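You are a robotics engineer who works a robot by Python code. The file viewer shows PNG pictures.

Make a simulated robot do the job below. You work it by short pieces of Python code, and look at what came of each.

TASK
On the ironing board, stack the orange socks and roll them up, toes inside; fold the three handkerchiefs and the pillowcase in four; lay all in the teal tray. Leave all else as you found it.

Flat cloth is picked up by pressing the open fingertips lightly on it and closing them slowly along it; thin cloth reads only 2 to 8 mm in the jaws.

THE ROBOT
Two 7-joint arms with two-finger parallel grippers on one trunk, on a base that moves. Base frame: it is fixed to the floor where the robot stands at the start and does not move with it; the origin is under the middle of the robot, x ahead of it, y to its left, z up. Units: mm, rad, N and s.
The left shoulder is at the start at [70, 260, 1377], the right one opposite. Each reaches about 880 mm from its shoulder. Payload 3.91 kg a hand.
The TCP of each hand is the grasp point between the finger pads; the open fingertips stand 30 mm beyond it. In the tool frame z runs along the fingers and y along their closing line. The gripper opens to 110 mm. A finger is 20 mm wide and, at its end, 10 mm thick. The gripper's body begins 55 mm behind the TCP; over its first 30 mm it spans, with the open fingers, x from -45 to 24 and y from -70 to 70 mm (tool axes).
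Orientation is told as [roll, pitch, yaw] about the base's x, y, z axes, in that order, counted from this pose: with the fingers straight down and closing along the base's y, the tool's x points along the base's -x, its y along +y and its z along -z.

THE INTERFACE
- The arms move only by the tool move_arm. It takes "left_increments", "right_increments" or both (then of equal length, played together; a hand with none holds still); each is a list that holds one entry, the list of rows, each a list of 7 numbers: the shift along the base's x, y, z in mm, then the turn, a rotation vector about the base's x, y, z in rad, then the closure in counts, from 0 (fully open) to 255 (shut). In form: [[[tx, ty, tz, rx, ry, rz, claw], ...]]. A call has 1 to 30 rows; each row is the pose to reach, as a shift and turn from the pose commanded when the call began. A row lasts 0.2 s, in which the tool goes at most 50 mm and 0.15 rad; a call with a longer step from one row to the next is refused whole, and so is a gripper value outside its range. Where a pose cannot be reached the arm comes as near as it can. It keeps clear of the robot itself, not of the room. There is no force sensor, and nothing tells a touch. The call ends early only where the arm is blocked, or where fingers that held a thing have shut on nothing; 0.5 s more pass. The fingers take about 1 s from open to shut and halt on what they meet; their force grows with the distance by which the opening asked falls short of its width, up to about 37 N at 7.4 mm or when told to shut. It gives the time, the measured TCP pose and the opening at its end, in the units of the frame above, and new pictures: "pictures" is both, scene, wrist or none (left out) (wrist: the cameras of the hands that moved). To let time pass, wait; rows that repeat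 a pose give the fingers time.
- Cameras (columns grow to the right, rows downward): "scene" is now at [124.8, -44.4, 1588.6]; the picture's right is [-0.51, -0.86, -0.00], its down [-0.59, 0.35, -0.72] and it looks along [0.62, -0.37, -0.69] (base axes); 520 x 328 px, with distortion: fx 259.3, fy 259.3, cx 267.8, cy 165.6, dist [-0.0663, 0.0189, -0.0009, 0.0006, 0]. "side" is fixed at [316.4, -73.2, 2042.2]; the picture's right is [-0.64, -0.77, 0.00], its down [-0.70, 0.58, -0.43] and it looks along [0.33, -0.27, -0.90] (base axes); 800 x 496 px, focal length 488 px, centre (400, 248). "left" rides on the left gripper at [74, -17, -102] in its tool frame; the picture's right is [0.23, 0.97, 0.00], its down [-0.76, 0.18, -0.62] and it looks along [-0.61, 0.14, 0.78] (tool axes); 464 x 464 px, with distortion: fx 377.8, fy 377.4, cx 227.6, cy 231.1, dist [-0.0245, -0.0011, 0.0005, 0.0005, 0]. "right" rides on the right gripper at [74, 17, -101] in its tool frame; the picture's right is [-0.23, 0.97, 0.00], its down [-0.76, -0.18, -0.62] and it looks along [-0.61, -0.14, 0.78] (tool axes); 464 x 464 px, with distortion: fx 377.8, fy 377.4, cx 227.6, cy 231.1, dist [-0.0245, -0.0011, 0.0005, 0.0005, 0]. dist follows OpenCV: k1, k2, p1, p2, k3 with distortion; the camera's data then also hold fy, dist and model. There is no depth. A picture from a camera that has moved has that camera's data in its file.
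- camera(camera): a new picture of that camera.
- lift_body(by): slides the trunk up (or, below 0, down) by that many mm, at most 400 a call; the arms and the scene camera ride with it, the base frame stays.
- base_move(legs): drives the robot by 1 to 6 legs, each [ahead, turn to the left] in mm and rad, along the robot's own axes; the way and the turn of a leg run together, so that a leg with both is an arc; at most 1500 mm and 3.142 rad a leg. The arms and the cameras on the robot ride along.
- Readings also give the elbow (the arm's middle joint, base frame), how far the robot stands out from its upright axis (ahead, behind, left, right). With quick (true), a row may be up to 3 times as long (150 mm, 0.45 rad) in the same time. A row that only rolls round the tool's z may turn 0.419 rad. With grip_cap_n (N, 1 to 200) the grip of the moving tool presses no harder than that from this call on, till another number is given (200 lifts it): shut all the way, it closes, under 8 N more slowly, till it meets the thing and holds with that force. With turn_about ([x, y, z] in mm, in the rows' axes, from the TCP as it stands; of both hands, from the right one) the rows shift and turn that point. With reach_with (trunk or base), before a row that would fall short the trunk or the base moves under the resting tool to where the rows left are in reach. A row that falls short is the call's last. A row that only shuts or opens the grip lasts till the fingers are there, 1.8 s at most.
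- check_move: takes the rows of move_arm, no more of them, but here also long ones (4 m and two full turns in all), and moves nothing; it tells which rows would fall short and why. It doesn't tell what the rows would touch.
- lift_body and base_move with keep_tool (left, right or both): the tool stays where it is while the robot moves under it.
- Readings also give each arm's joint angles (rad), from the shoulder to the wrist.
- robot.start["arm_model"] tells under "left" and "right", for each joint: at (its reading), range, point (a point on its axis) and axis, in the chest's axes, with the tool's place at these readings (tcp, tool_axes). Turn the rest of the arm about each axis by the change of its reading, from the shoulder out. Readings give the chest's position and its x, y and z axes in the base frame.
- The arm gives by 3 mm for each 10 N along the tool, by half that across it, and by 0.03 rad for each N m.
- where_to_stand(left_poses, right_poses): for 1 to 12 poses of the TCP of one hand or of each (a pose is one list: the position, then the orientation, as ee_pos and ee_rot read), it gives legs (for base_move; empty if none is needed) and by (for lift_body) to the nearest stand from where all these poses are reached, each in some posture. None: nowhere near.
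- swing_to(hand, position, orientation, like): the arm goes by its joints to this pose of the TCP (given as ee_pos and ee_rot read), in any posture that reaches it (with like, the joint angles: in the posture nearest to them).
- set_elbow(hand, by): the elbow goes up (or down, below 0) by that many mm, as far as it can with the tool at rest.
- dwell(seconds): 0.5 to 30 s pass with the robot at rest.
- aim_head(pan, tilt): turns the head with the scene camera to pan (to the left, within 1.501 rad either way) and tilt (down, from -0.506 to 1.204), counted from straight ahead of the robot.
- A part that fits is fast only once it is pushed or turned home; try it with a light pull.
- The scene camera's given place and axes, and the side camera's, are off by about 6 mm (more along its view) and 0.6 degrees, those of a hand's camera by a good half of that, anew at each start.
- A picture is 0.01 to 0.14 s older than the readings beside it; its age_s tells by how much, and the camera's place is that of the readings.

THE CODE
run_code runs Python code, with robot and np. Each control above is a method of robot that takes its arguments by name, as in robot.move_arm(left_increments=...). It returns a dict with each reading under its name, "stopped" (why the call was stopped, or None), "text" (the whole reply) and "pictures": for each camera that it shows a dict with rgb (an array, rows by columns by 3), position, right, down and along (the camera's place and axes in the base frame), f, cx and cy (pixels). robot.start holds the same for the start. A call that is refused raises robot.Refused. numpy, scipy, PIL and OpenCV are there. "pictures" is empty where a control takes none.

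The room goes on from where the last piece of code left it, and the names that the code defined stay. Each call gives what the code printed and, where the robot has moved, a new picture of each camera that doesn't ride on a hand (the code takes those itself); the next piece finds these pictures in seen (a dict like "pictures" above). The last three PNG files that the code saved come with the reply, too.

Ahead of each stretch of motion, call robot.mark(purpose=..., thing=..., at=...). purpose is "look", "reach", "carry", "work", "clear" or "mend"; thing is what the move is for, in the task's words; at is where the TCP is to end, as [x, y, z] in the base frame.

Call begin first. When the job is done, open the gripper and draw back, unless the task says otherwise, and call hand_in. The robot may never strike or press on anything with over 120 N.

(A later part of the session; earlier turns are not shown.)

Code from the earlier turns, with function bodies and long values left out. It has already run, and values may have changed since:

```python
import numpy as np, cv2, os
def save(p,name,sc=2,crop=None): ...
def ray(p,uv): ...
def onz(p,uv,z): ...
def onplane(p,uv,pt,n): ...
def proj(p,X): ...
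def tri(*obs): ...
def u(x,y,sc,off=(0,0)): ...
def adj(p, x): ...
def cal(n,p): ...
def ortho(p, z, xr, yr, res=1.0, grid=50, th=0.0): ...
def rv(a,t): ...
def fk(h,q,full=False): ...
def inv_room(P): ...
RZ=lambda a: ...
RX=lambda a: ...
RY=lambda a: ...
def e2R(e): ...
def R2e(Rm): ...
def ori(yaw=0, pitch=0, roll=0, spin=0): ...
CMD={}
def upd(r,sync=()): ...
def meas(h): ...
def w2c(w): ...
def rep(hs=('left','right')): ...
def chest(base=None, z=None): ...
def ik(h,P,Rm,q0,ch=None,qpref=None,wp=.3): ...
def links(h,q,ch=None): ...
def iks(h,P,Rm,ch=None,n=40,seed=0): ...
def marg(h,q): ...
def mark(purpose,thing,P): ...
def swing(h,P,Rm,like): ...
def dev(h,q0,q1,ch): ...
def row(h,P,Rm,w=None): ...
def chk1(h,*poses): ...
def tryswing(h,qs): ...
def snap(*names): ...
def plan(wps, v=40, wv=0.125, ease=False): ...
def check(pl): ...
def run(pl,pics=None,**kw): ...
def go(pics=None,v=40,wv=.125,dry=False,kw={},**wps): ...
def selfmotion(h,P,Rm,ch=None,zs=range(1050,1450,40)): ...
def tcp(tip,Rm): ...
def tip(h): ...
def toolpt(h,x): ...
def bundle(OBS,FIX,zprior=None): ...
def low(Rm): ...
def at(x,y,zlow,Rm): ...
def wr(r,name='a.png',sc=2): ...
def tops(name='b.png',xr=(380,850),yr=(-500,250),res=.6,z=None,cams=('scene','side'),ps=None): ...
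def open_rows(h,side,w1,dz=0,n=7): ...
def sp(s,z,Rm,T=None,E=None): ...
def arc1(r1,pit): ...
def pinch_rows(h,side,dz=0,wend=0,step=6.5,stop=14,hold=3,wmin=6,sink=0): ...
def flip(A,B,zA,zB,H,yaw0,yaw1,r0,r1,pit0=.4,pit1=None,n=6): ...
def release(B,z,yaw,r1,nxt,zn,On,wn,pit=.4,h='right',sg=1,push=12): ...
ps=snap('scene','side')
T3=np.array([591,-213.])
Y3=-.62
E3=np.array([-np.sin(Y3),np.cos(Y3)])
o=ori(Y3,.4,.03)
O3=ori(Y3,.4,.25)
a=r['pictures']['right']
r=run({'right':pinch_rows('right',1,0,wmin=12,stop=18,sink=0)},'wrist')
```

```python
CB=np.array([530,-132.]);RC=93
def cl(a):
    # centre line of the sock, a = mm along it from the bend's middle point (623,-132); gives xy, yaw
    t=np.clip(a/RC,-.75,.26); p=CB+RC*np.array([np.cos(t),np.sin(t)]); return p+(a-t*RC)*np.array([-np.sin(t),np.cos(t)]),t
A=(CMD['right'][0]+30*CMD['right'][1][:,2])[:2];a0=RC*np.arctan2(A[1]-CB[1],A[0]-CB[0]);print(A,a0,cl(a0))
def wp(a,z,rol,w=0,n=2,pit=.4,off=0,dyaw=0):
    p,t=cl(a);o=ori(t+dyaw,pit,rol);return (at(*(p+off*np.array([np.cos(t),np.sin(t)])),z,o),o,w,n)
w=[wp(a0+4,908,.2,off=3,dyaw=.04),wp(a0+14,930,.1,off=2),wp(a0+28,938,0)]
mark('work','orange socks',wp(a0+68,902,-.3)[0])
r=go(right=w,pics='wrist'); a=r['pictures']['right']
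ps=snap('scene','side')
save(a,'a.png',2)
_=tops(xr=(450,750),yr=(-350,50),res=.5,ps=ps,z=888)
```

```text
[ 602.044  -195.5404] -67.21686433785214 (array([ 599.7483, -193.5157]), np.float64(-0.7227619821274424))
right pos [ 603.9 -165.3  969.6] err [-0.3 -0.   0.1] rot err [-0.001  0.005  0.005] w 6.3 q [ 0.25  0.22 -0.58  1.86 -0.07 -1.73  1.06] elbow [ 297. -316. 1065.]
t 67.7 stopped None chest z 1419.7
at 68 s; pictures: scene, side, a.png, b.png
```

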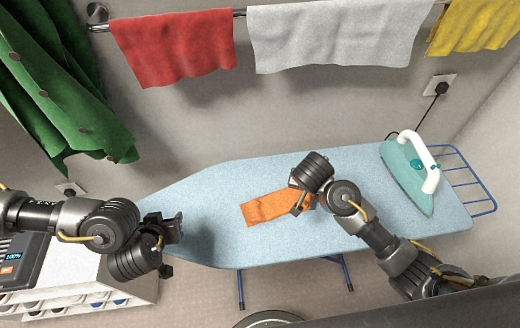

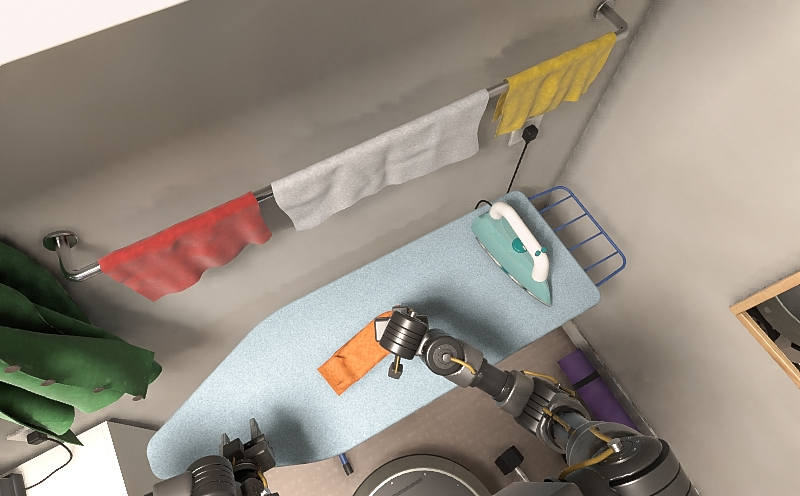

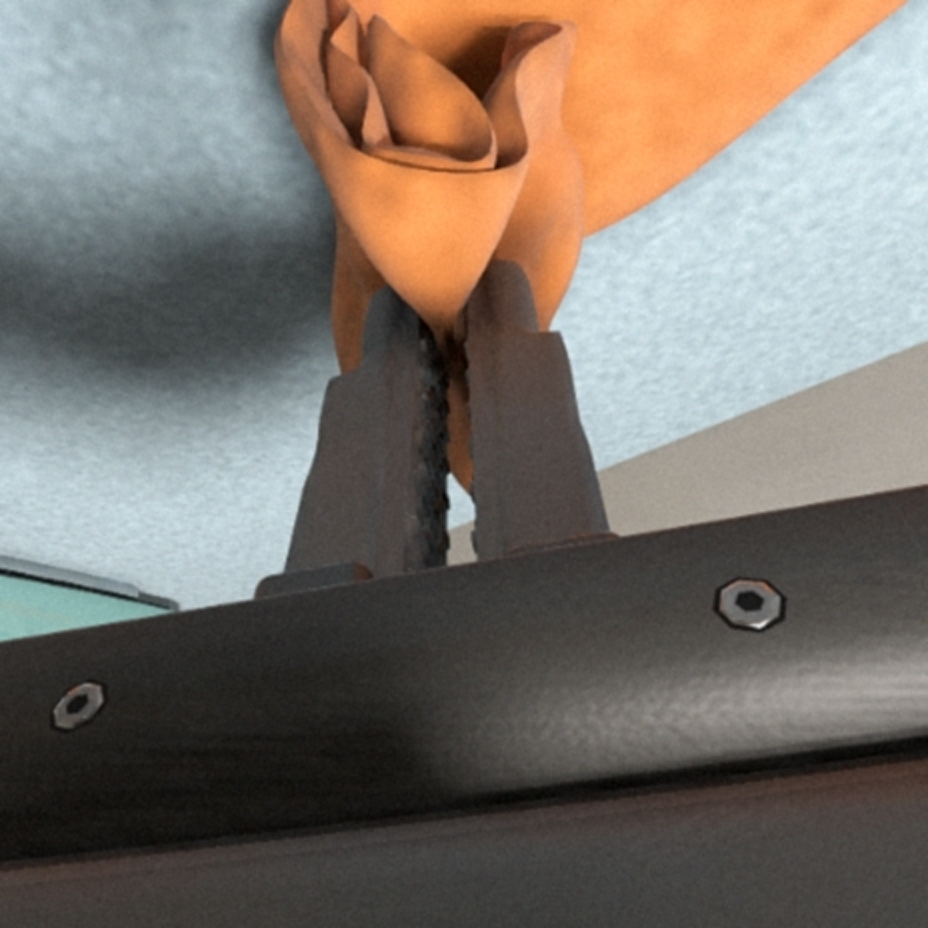

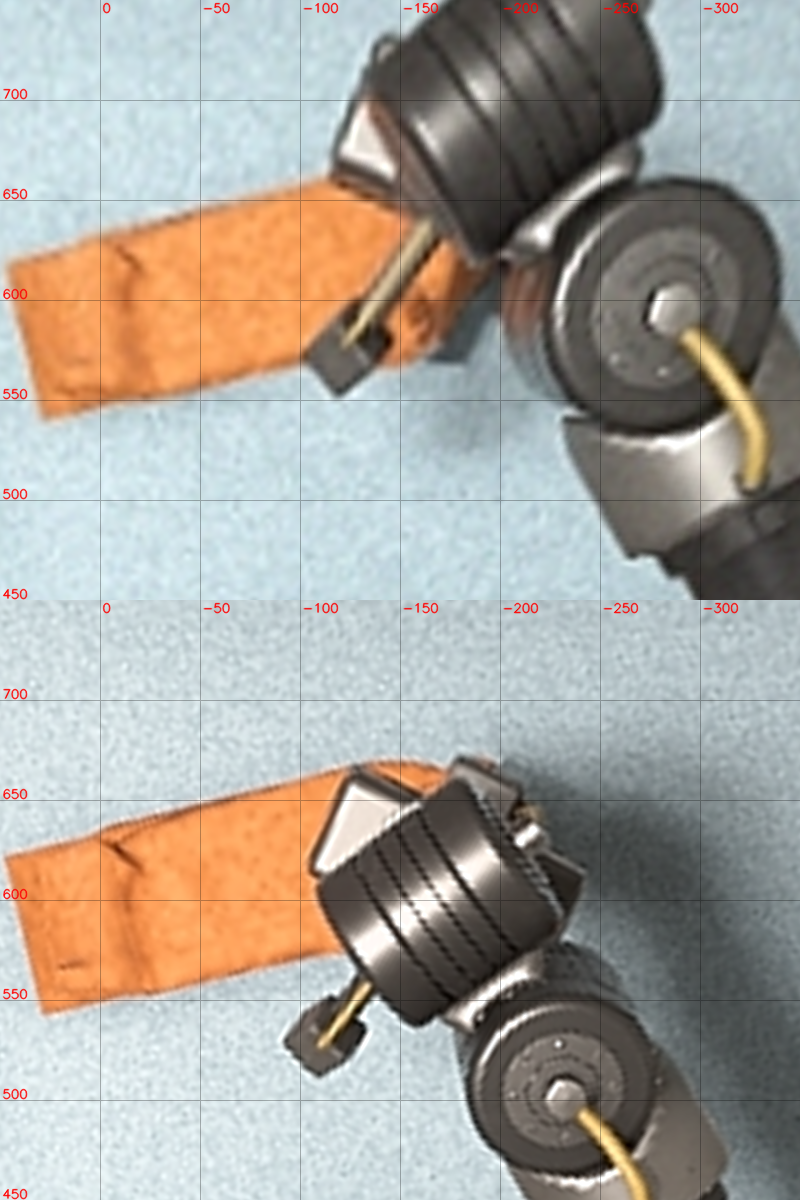

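```python
for r1 in (-.5,-.42,-.35,-.28,-.2):
    w=[wp(a0+46,929,r1*.4),wp(a0+62,914,r1*.8),wp(a0+72,900,r1)]; t=check(plan(dict(right=w))); print(r1,t[:100])
    if t.startswith('every'): break
r=go(right=w,pics='wrist'); a=r['pictures']['right']
ps=snap('scene','side')
save(a,'a.png',2)
_=tops(xr=(450,750),yr=(-350,50),res=.5,ps=ps,z=888)
```

```text
-0.5 every row is in reach
right pos [ 611.5 -113.3  928.7] err [-0.4  0.1  0.6] rot err [ 0.001  0.002 -0.001] w 6.3 q [ 0.53  0.19 -1.08  1.52 -0.22 -1.83  1.22] elbow [ 382. -291. 1101.]
t 69.5 stopped None chest z 1419.7
at 70 s; pictures: scene, side, a.png, b.png
```

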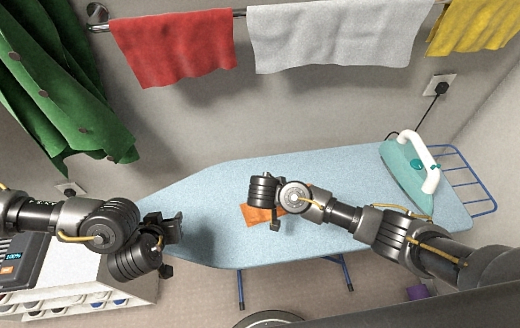

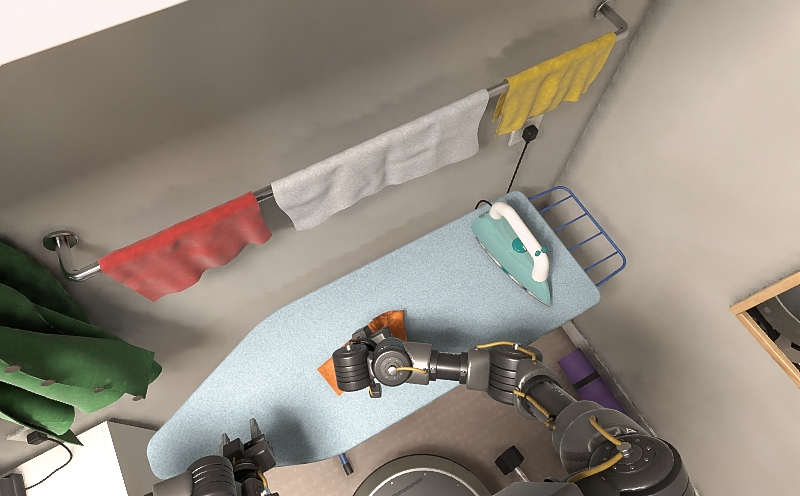

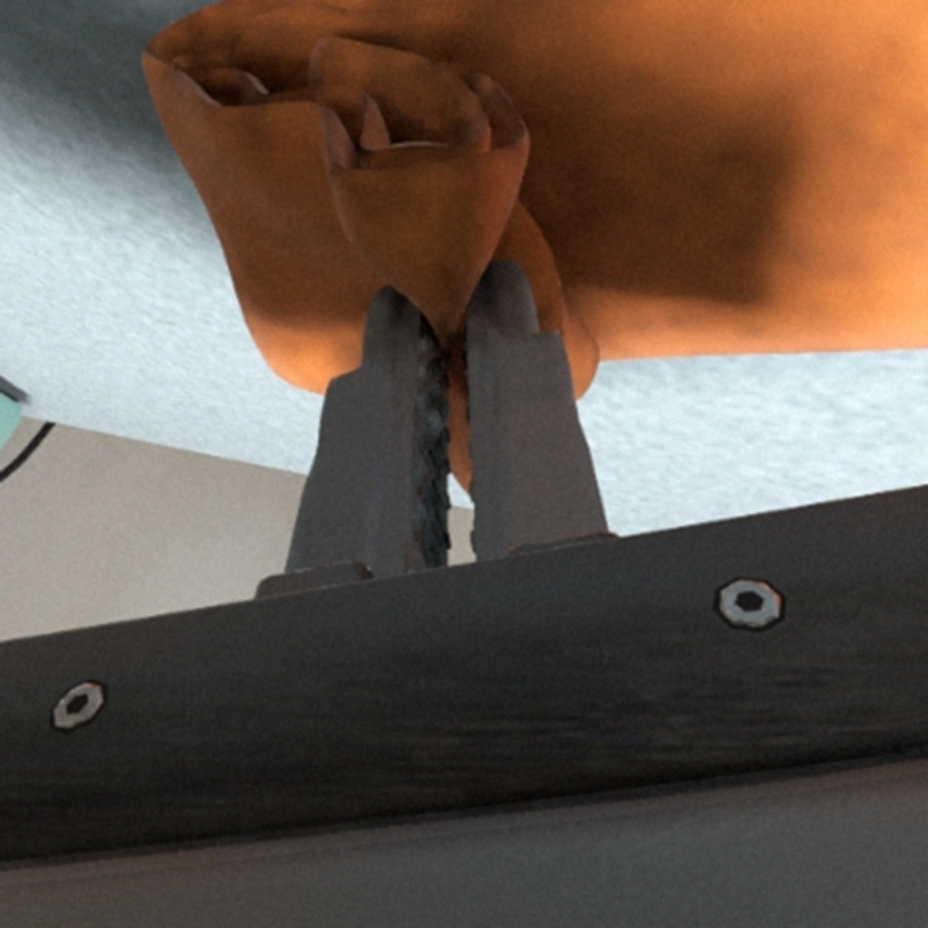

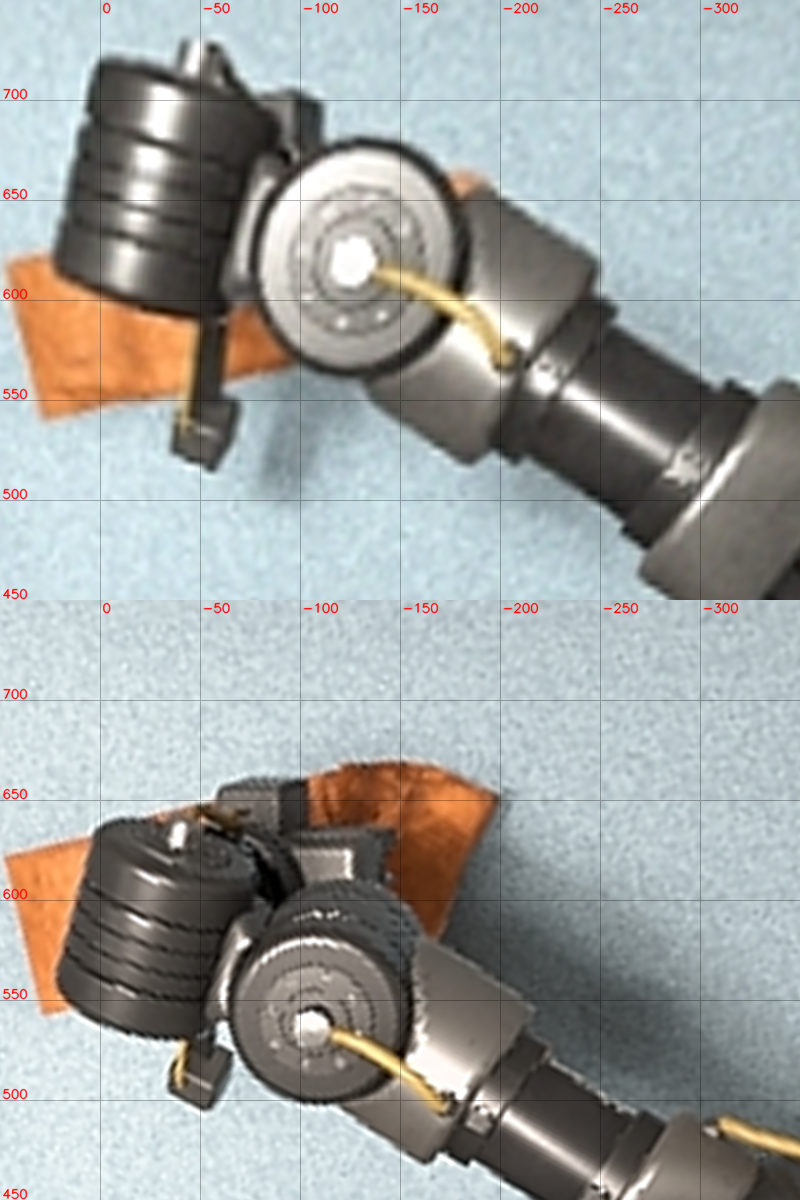

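```python
B,yw=cl(a0+72); O4=ori(-.3,.4,.2)
r=go(right=release(B,900,yw,-.5,(602,-160),942,O4,40,push=8),pics='wrist'); a=r['pictures']['right']
save(a,'a.png',2)
ps=snap('scene','side');ps['right']=a
_=tops(xr=(480,750),yr=(-240,60),res=.55,ps=ps,cams=('scene','side','right'),z=892)
```

```text
right pos [ 589.  -161.4  973. ] err [-0.3  0.9  0. ] rot err [-0.     0.002 -0.001] w 40.3 q [ 0.03 -0.   -0.18  1.97 -0.16 -1.56  0.6 ] elbow [ 223. -240. 1043.]
t 73.9 stopped None chest z 1419.7
at 74 s; pictures: scene, side, a.png, b.png
```

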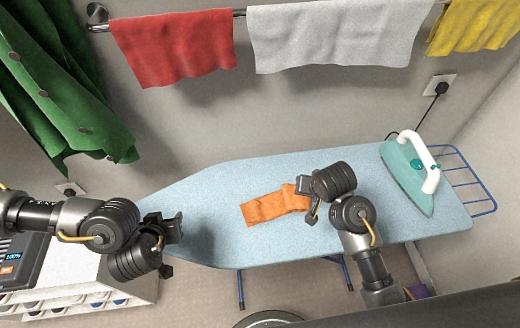

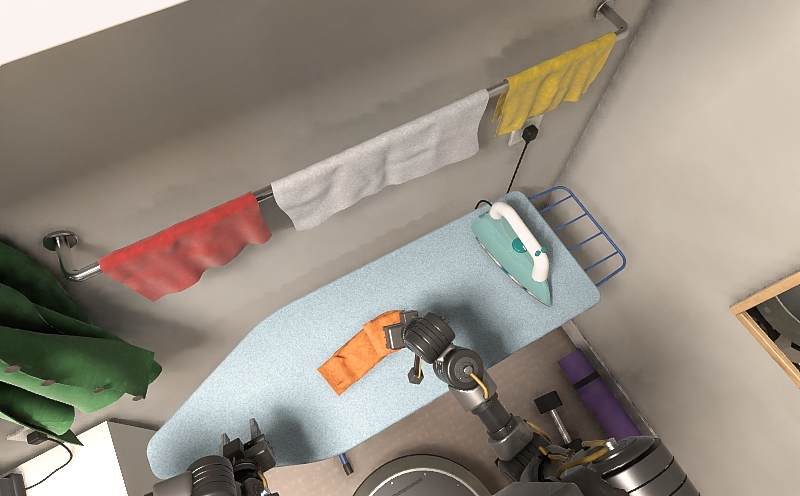

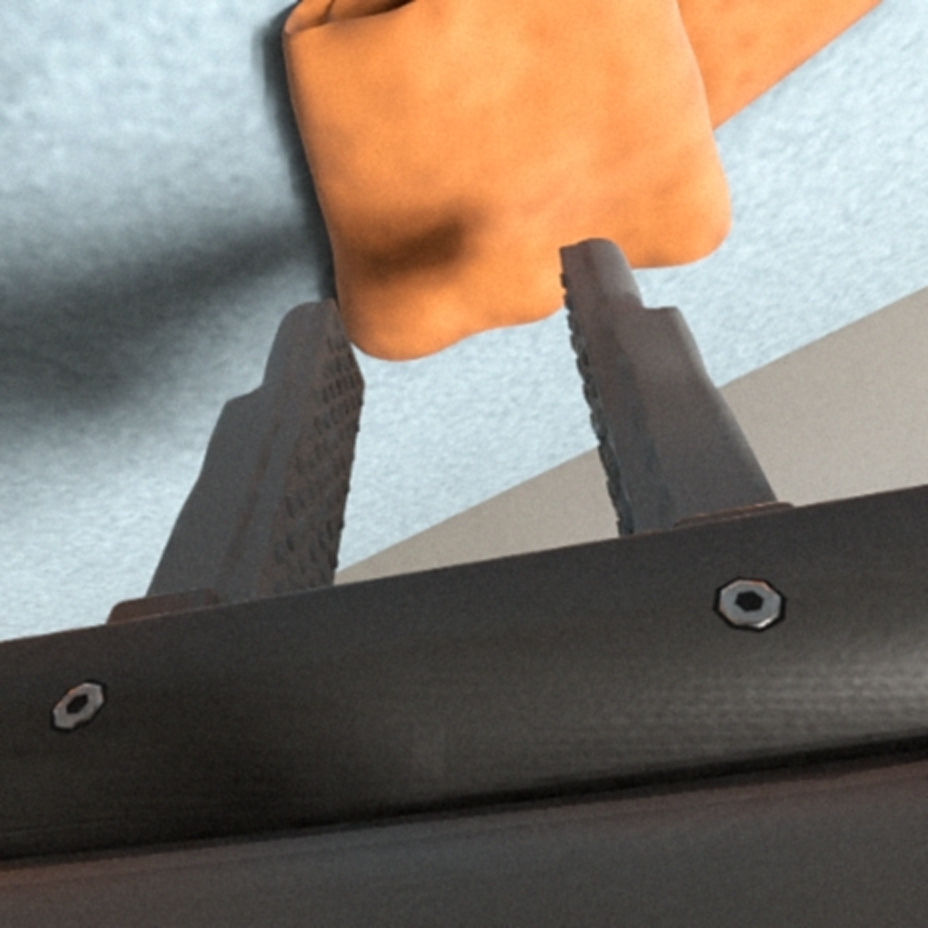

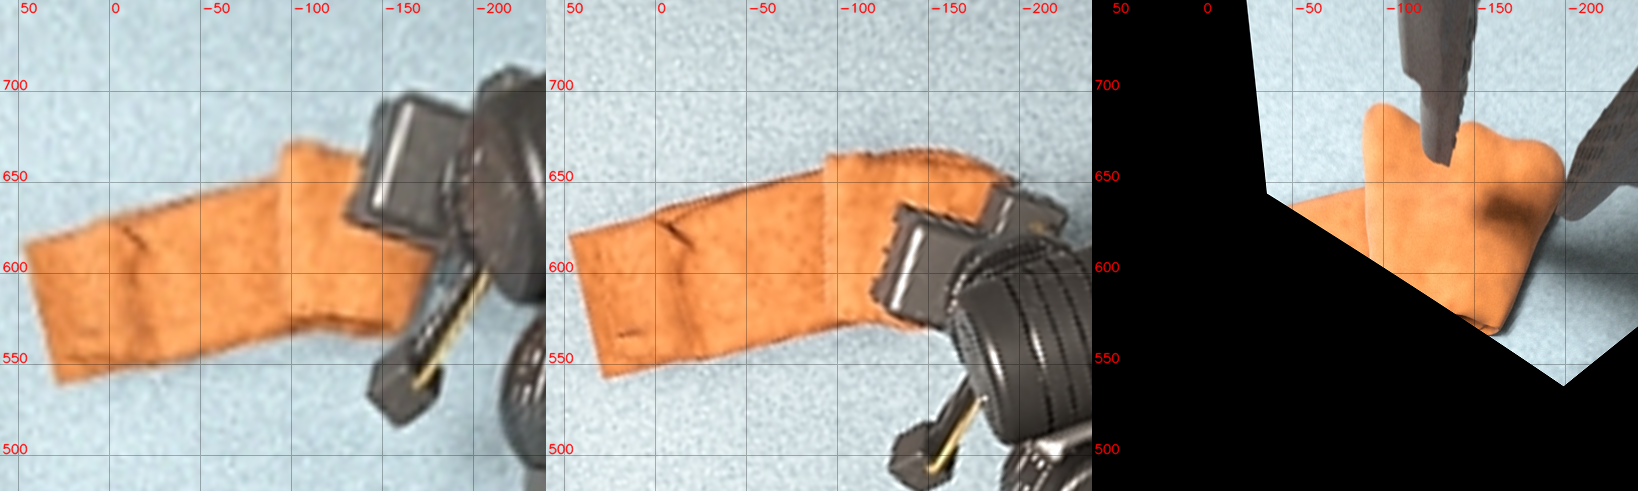

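```python
O5=ori(0,.4,-.13)
mark('mend','orange socks',at(622,-113,888,O5))
r=go(right=[(at(620,-116,930,O5),O5,54,3),(at(622,-113,910,O5),O5,54,2),(at(622,-113,888,O5),O5,54,3)],pics='wrist'); a=r['pictures']['right']
r=run({'right':pinch_rows('right',-1,0,wmin=12,stop=18,sink=0)},'wrist'); rep(('right',))
save(np.hstack([a['rgb'],r['pictures']['right']['rgb']]),'a.png',2)
```

```text
right pos [ 609.6 -108.5  920.6] err [-0.8  0.7  1.3] rot err [-0.001 -0.005  0.005] w 54.0 q [ 0.32  0.21 -0.78  1.67 -0.18 -1.56  0.97] elbow [ 320. -306. 1072.]
t 76.0 stopped None chest z 1419.7
right pos [ 609.3 -128.4  921.8] err [-0.1  1.5  2.5] rot err [-0.004 -0.003  0.001] w 7.0 q [ 0.3   0.23 -0.72  1.7  -0.19 -1.55  0.93] elbow [ 311. -316. 1070.]
t 78.1 stopped None chest z 1419.7
at 78 s; pictures: scene, side, a.png
```

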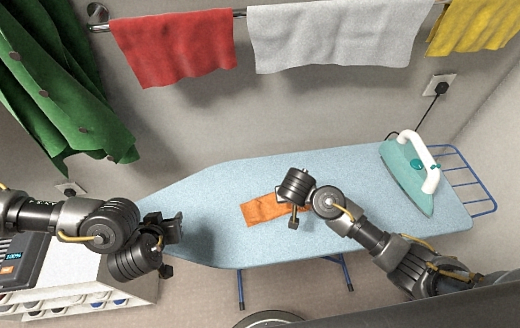

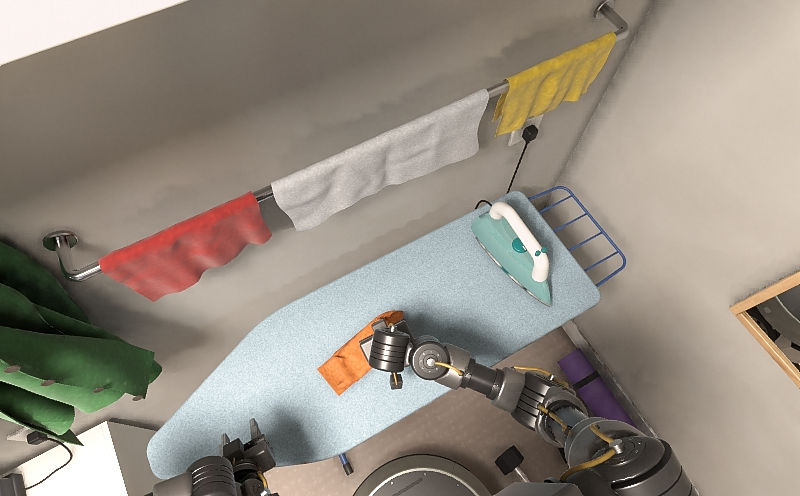

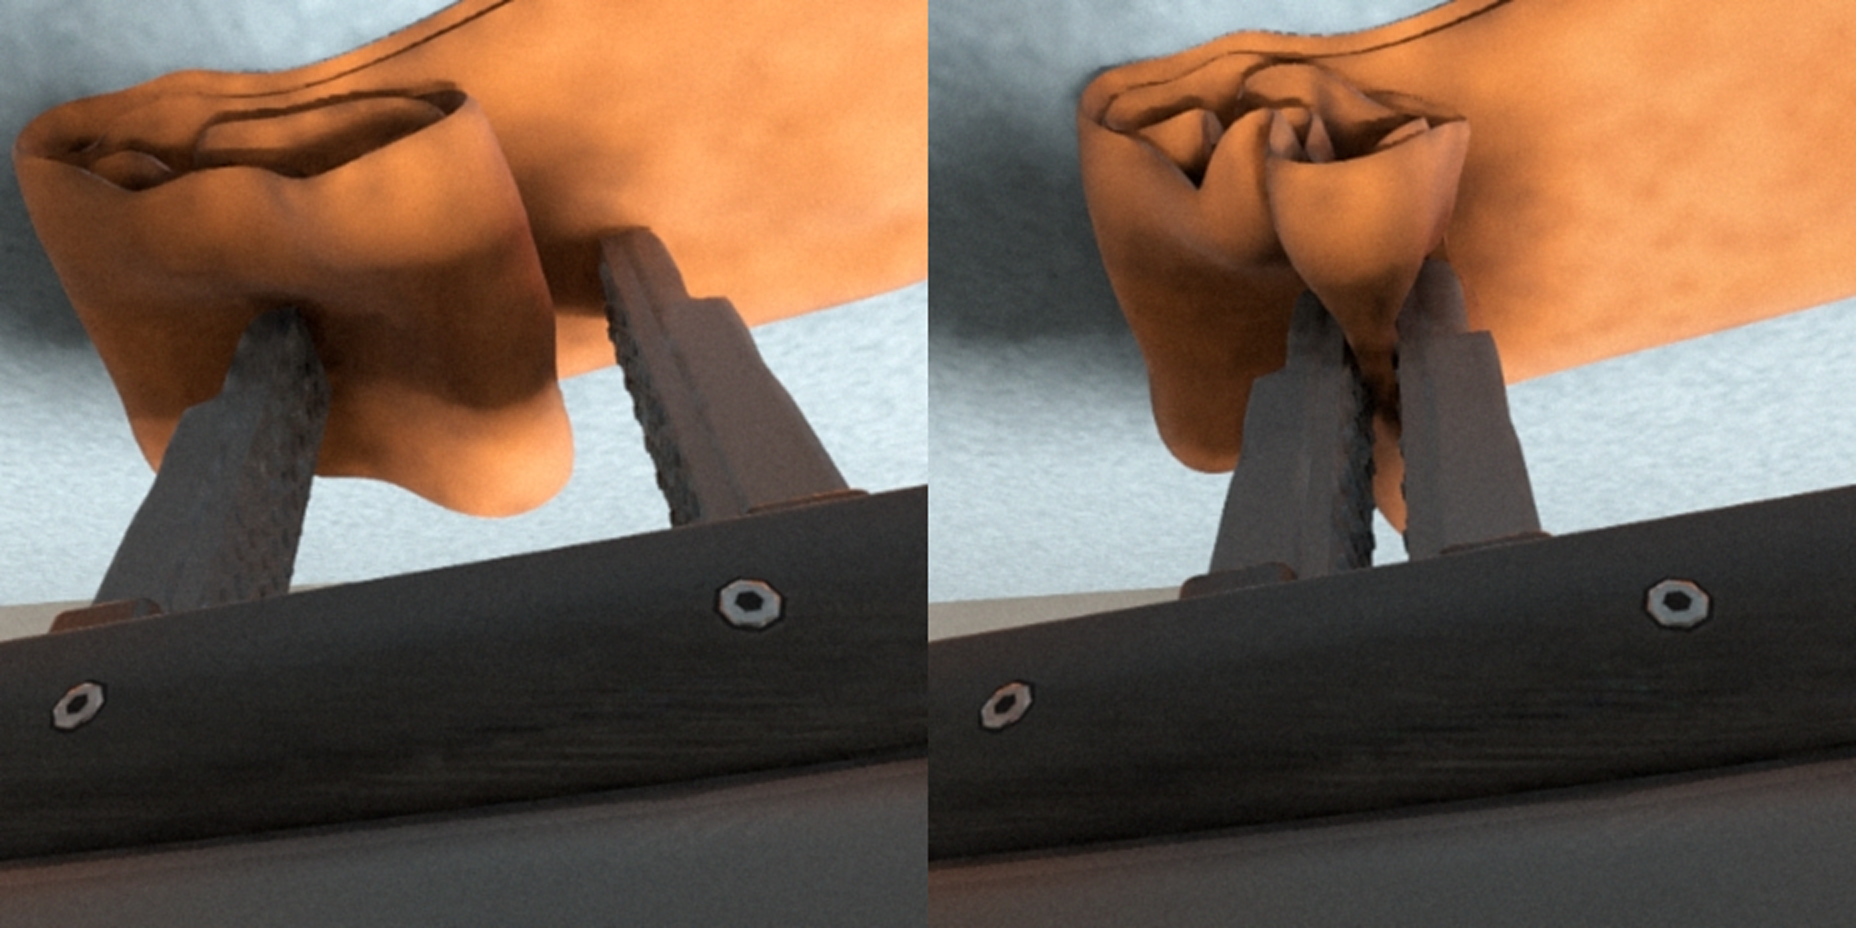

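```python
w=[wp(-6,897,-.2,n=2),wp(-25,899,-.22,n=3),wp(-46,898,-.22,n=3),wp(-64,895,-.2,n=3,dyaw=.04)]
mark('mend','orange socks',w[-1][0])
r=go(right=w,pics='wrist'); a=r['pictures']['right']
ps=snap('scene','side')
save(a,'a.png',2)
_=tops(xr=(450,750),yr=(-350,50),res=.5,ps=ps,z=888)
```

```text
right pos [ 596.  -178.2  926.5] err [-0.3  1.2  0.5] rot err [ 0.001 -0.001  0.004] w 7.0 q [ 0.38  0.25 -0.82  1.63  0.07 -1.85  1.35] elbow [ 337. -320. 1082.]
t 80.8 stopped None chest z 1419.7
at 81 s; pictures: scene, side, a.png, b.png
```

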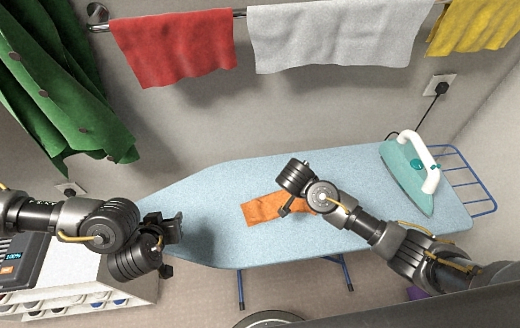

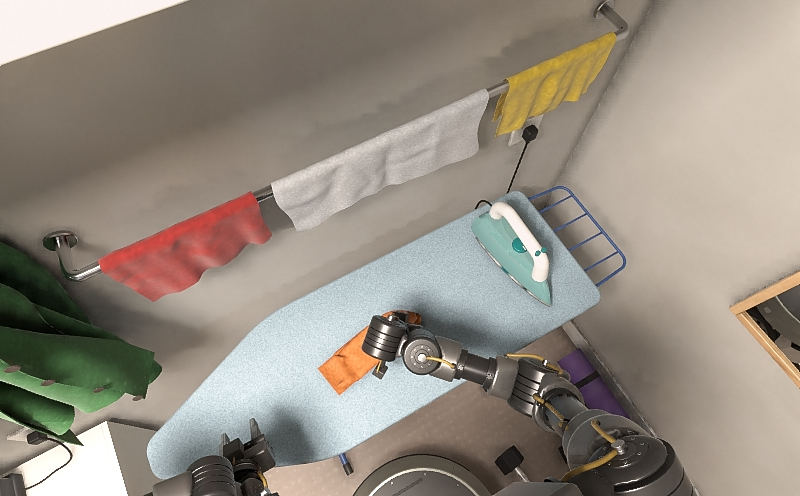

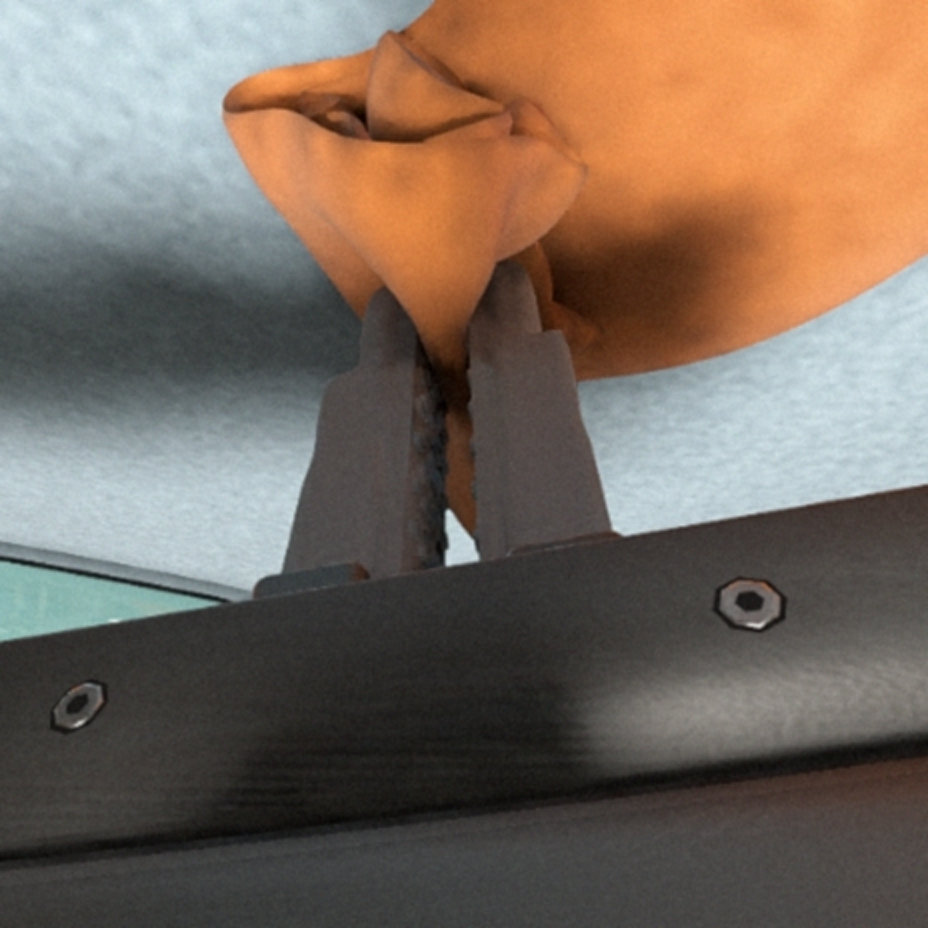

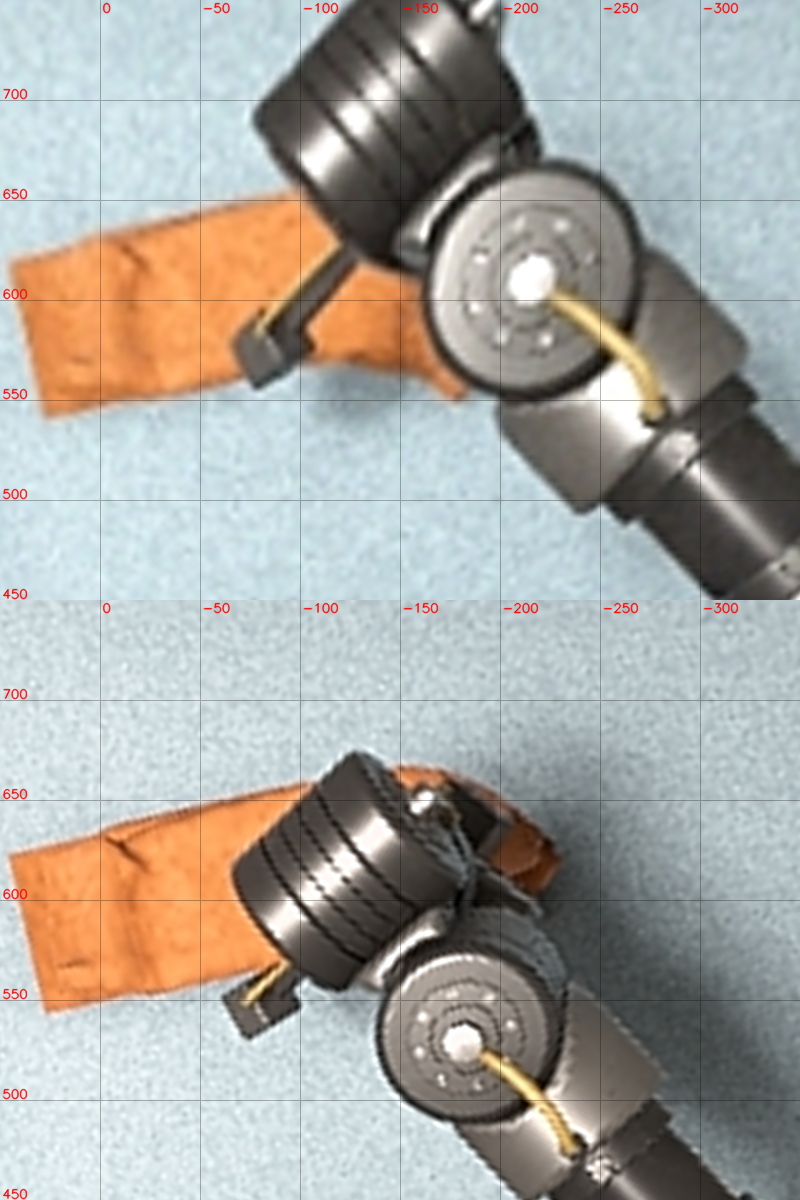

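```python
B,yw=cl(-64); yw+=.04; O4=ori(-.65,.4,.15)
r=go(right=release(B,896,yw,-.2,cl(-78)[0]+[-8,6],940,O4,40,push=2),pics='wrist'); a=r['pictures']['right']
save(a,'a.png',2)
ps=snap('scene','side');ps['right']=a
_=tops(xr=(480,750),yr=(-270,30),res=.55,ps=ps,cams=('scene','side','right'),z=892)
```

```text
right pos [ 572.5 -191.3  971.2] err [-0.   0.7 -0. ] rot err [ 0.003  0.    -0.004] w 40.0 q [ 0.14  0.32 -0.59  2.    0.12 -1.67  1.13] elbow [ 258. -350. 1062.]
t 83.8 stopped None chest z 1419.7
at 84 s; pictures: scene, side, a.png, b.png
```

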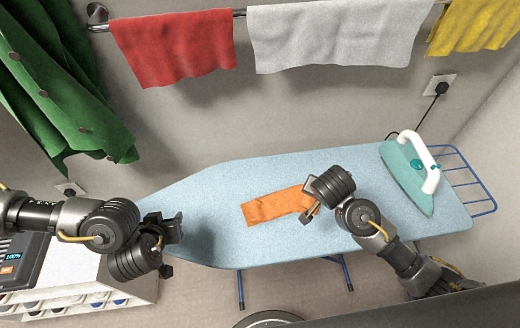

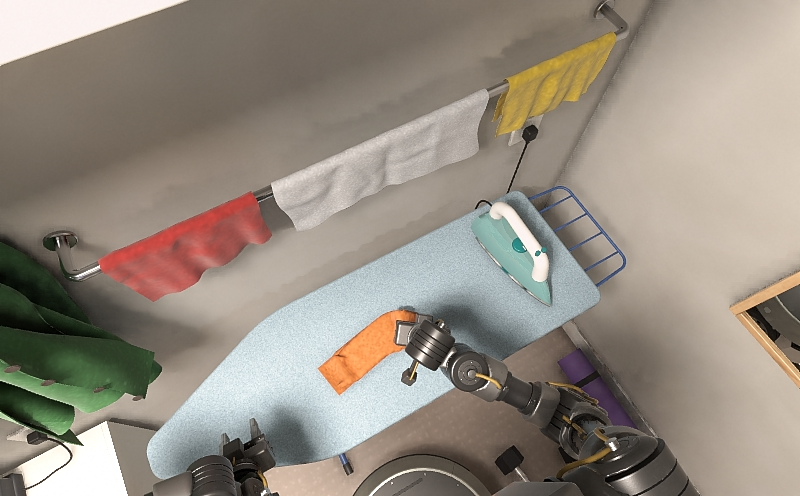

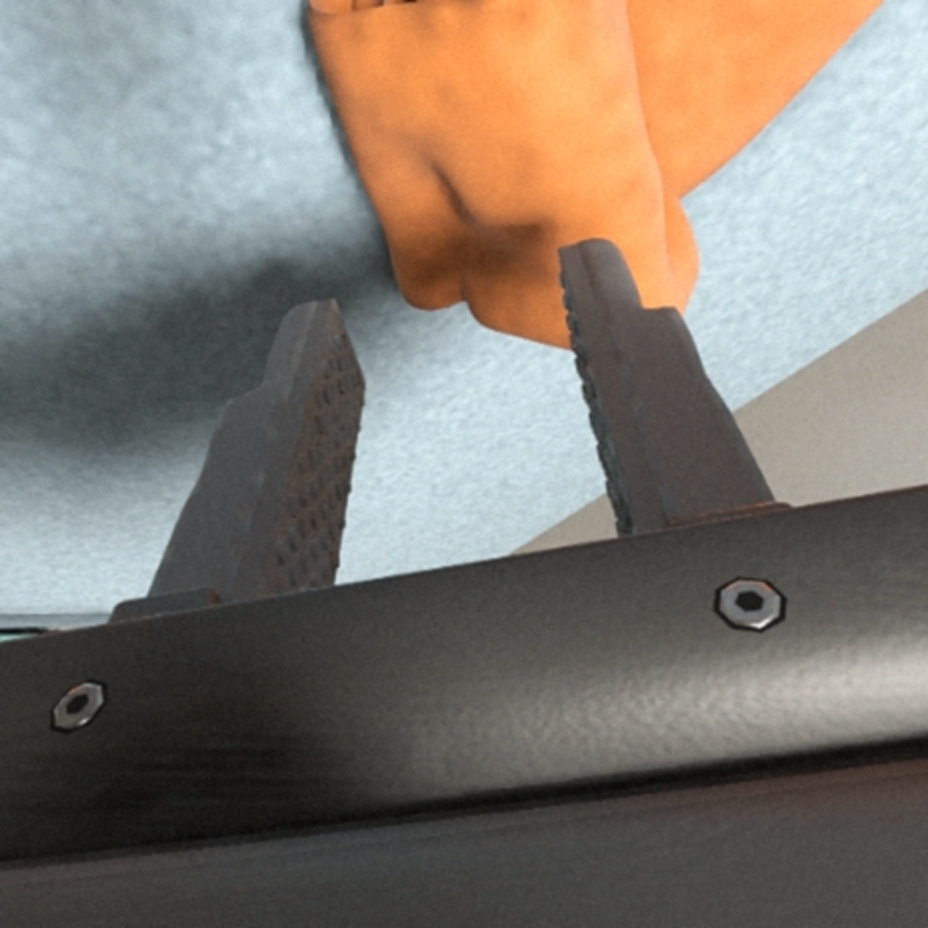

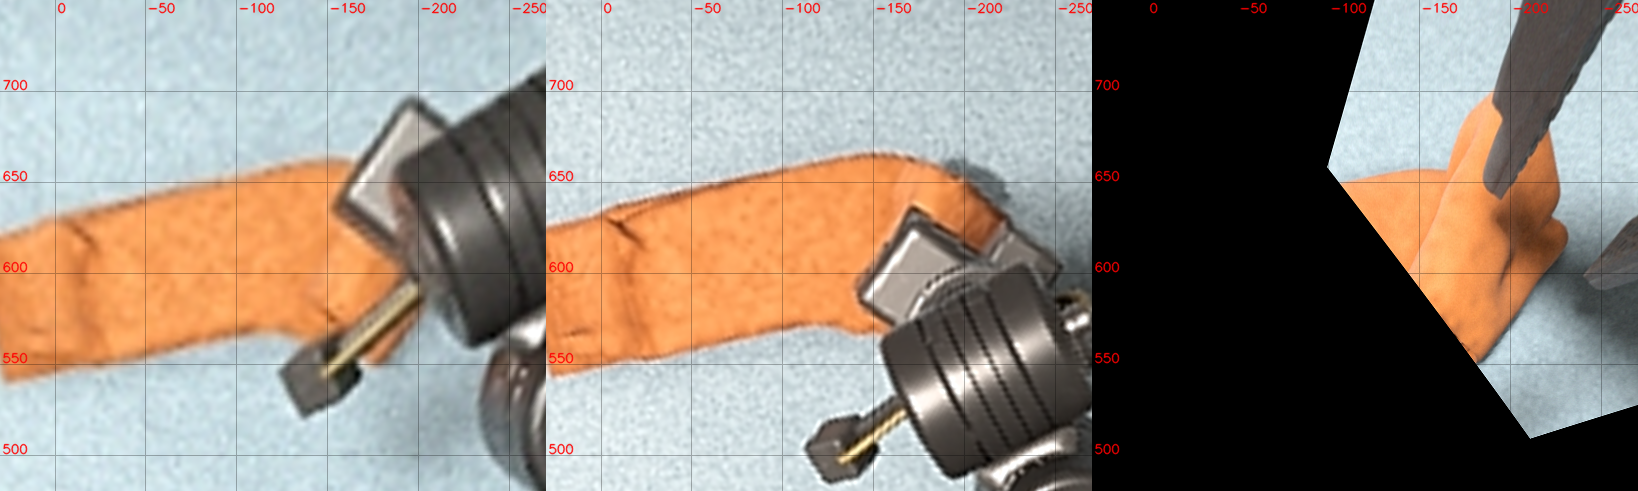

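```python
T3=np.array([590,-211.]);Y3=-.6;E3=np.array([-np.sin(Y3),np.cos(Y3)])
O3=ori(Y3,.4,.22)
mark('work','orange socks',sp(9,884,O3,T3,E3))
r=go(right=[(sp(9,912,O3,T3,E3),O3,36,2),(sp(10,884,O3,T3,E3),O3,36,4)],pics='wrist'); a=r['pictures']['right']
r=run({'right':pinch_rows('right',1,0,wmin=12,stop=18,sink=0)},'wrist'); rep(('right',))
save(np.hstack([a['rgb'],r['pictures']['right']['rgb']]),'a.png',2)
```

```text
right pos [ 582.  -201.5  918. ] err [-0.5  0.2  3.1] rot err [ 0.003 -0.003 -0.001] w 35.9 q [ 0.02  0.21 -0.39  1.86  0.1  -1.4   0.9 ] elbow [ 215. -316. 1048.]
t 85.3 stopped None chest z 1419.8
right pos [ 587.9 -191.5  918.7] err [-0.4 -0.1  3.8] rot err [ 0.002 -0.005  0.001] w 4.8 q [ 0.05  0.22 -0.44  1.84  0.12 -1.4   0.92] elbow [ 225. -317. 1049.]
t 86.9 stopped None chest z 1419.7
at 87 s; pictures: scene, side, a.png
```

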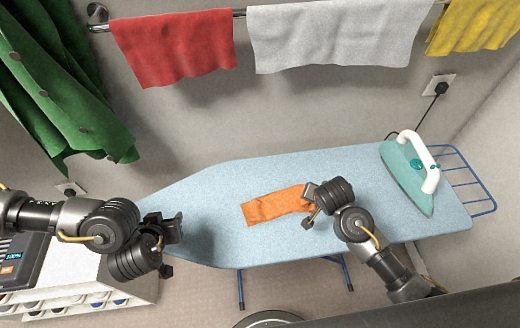

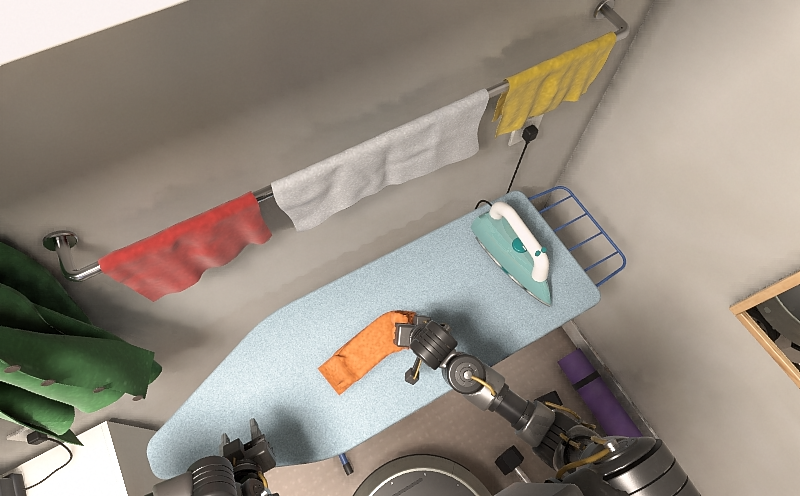

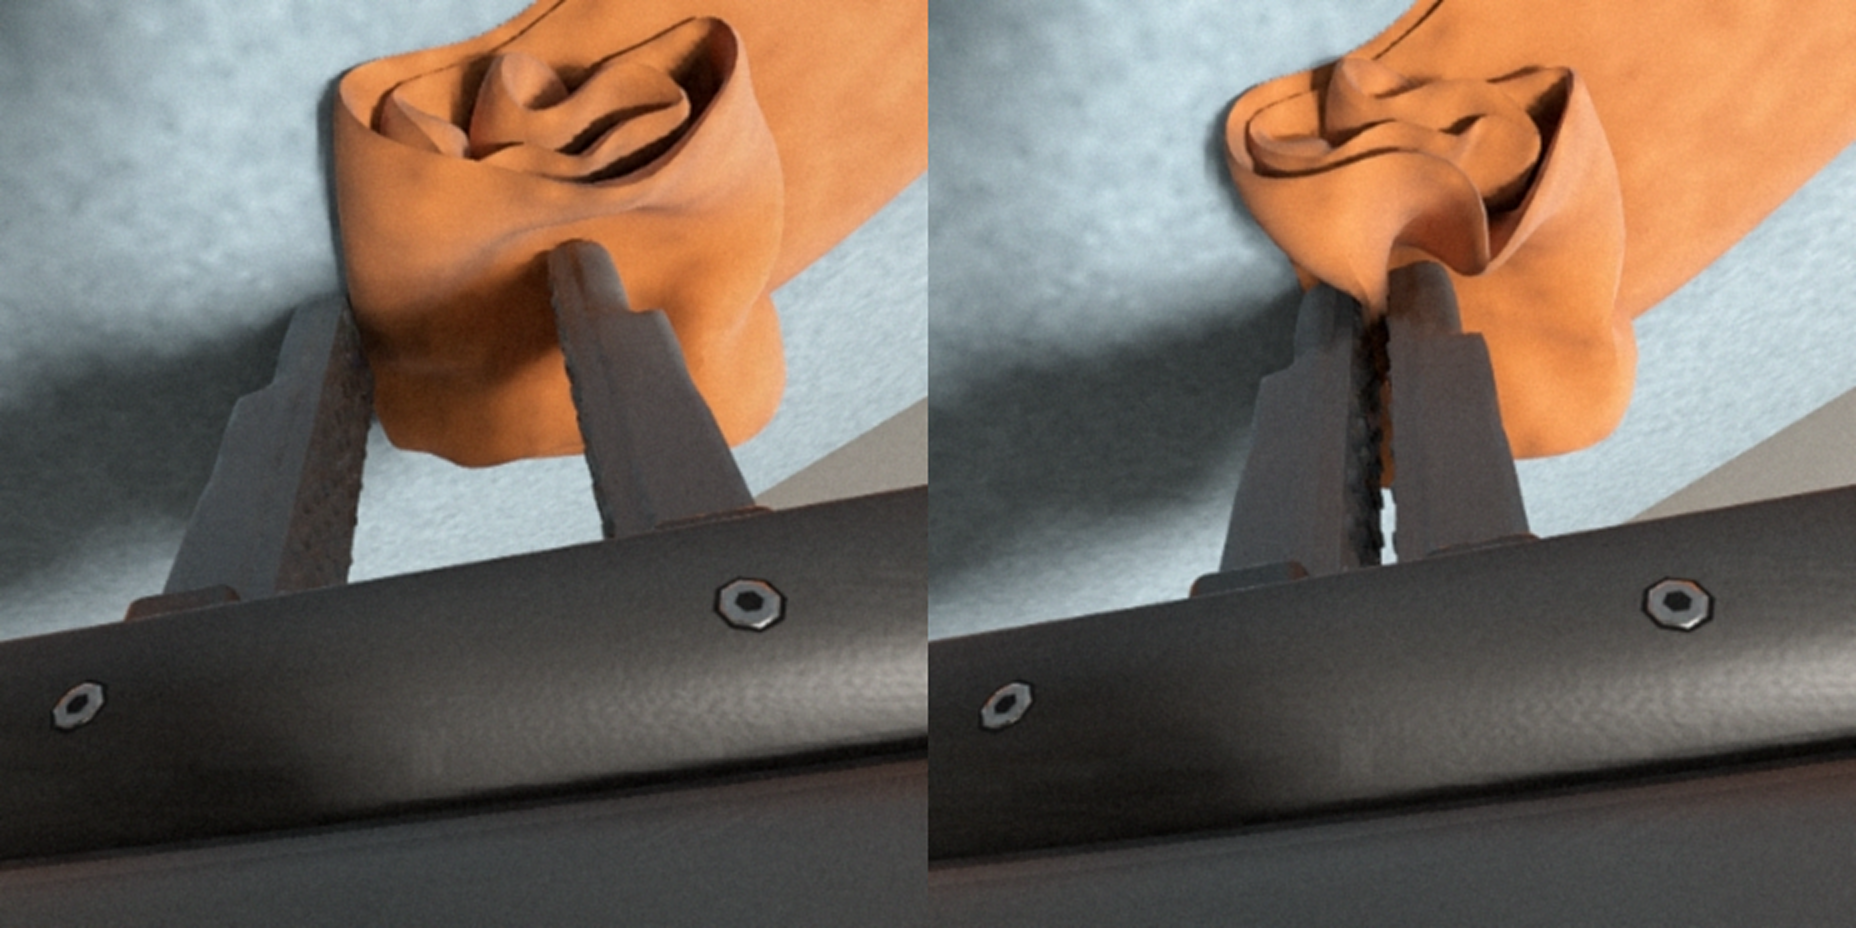

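```python
A=(CMD['right'][0]+30*CMD['right'][1][:,2])[:2];a0=RC*np.arctan2(A[1]-CB[1],A[0]-CB[0]);print(A,a0)
w=[wp(a0+5,901,.15,dyaw=.04),wp(a0+17,915,.02),wp(a0+36,922,-.15),wp(a0+56,917,-.33),wp(a0+74,906,-.5,dyaw=-.03)]
mark('work','orange socks',w[-1][0])
r=go(right=w,pics='wrist'); a=r['pictures']['right']
ps=snap('scene','side')
save(a,'a.png',2)
_=tops(xr=(450,750),yr=(-350,50),res=.5,ps=ps,z=888)
```

```text
[ 601.4172 -192.5055] -65.36724542584133
right pos [ 612.  -109.2  934.1] err [ 0.5  0.5 -0. ] rot err [-0.001 -0.     0.001] w 4.1 q [ 0.55  0.2  -1.15  1.53 -0.04 -1.84  1.09] elbow [ 389. -293. 1106.]
t 90.3 stopped None chest z 1419.7
at 92 s; pictures: scene, side, a.png, b.png
```

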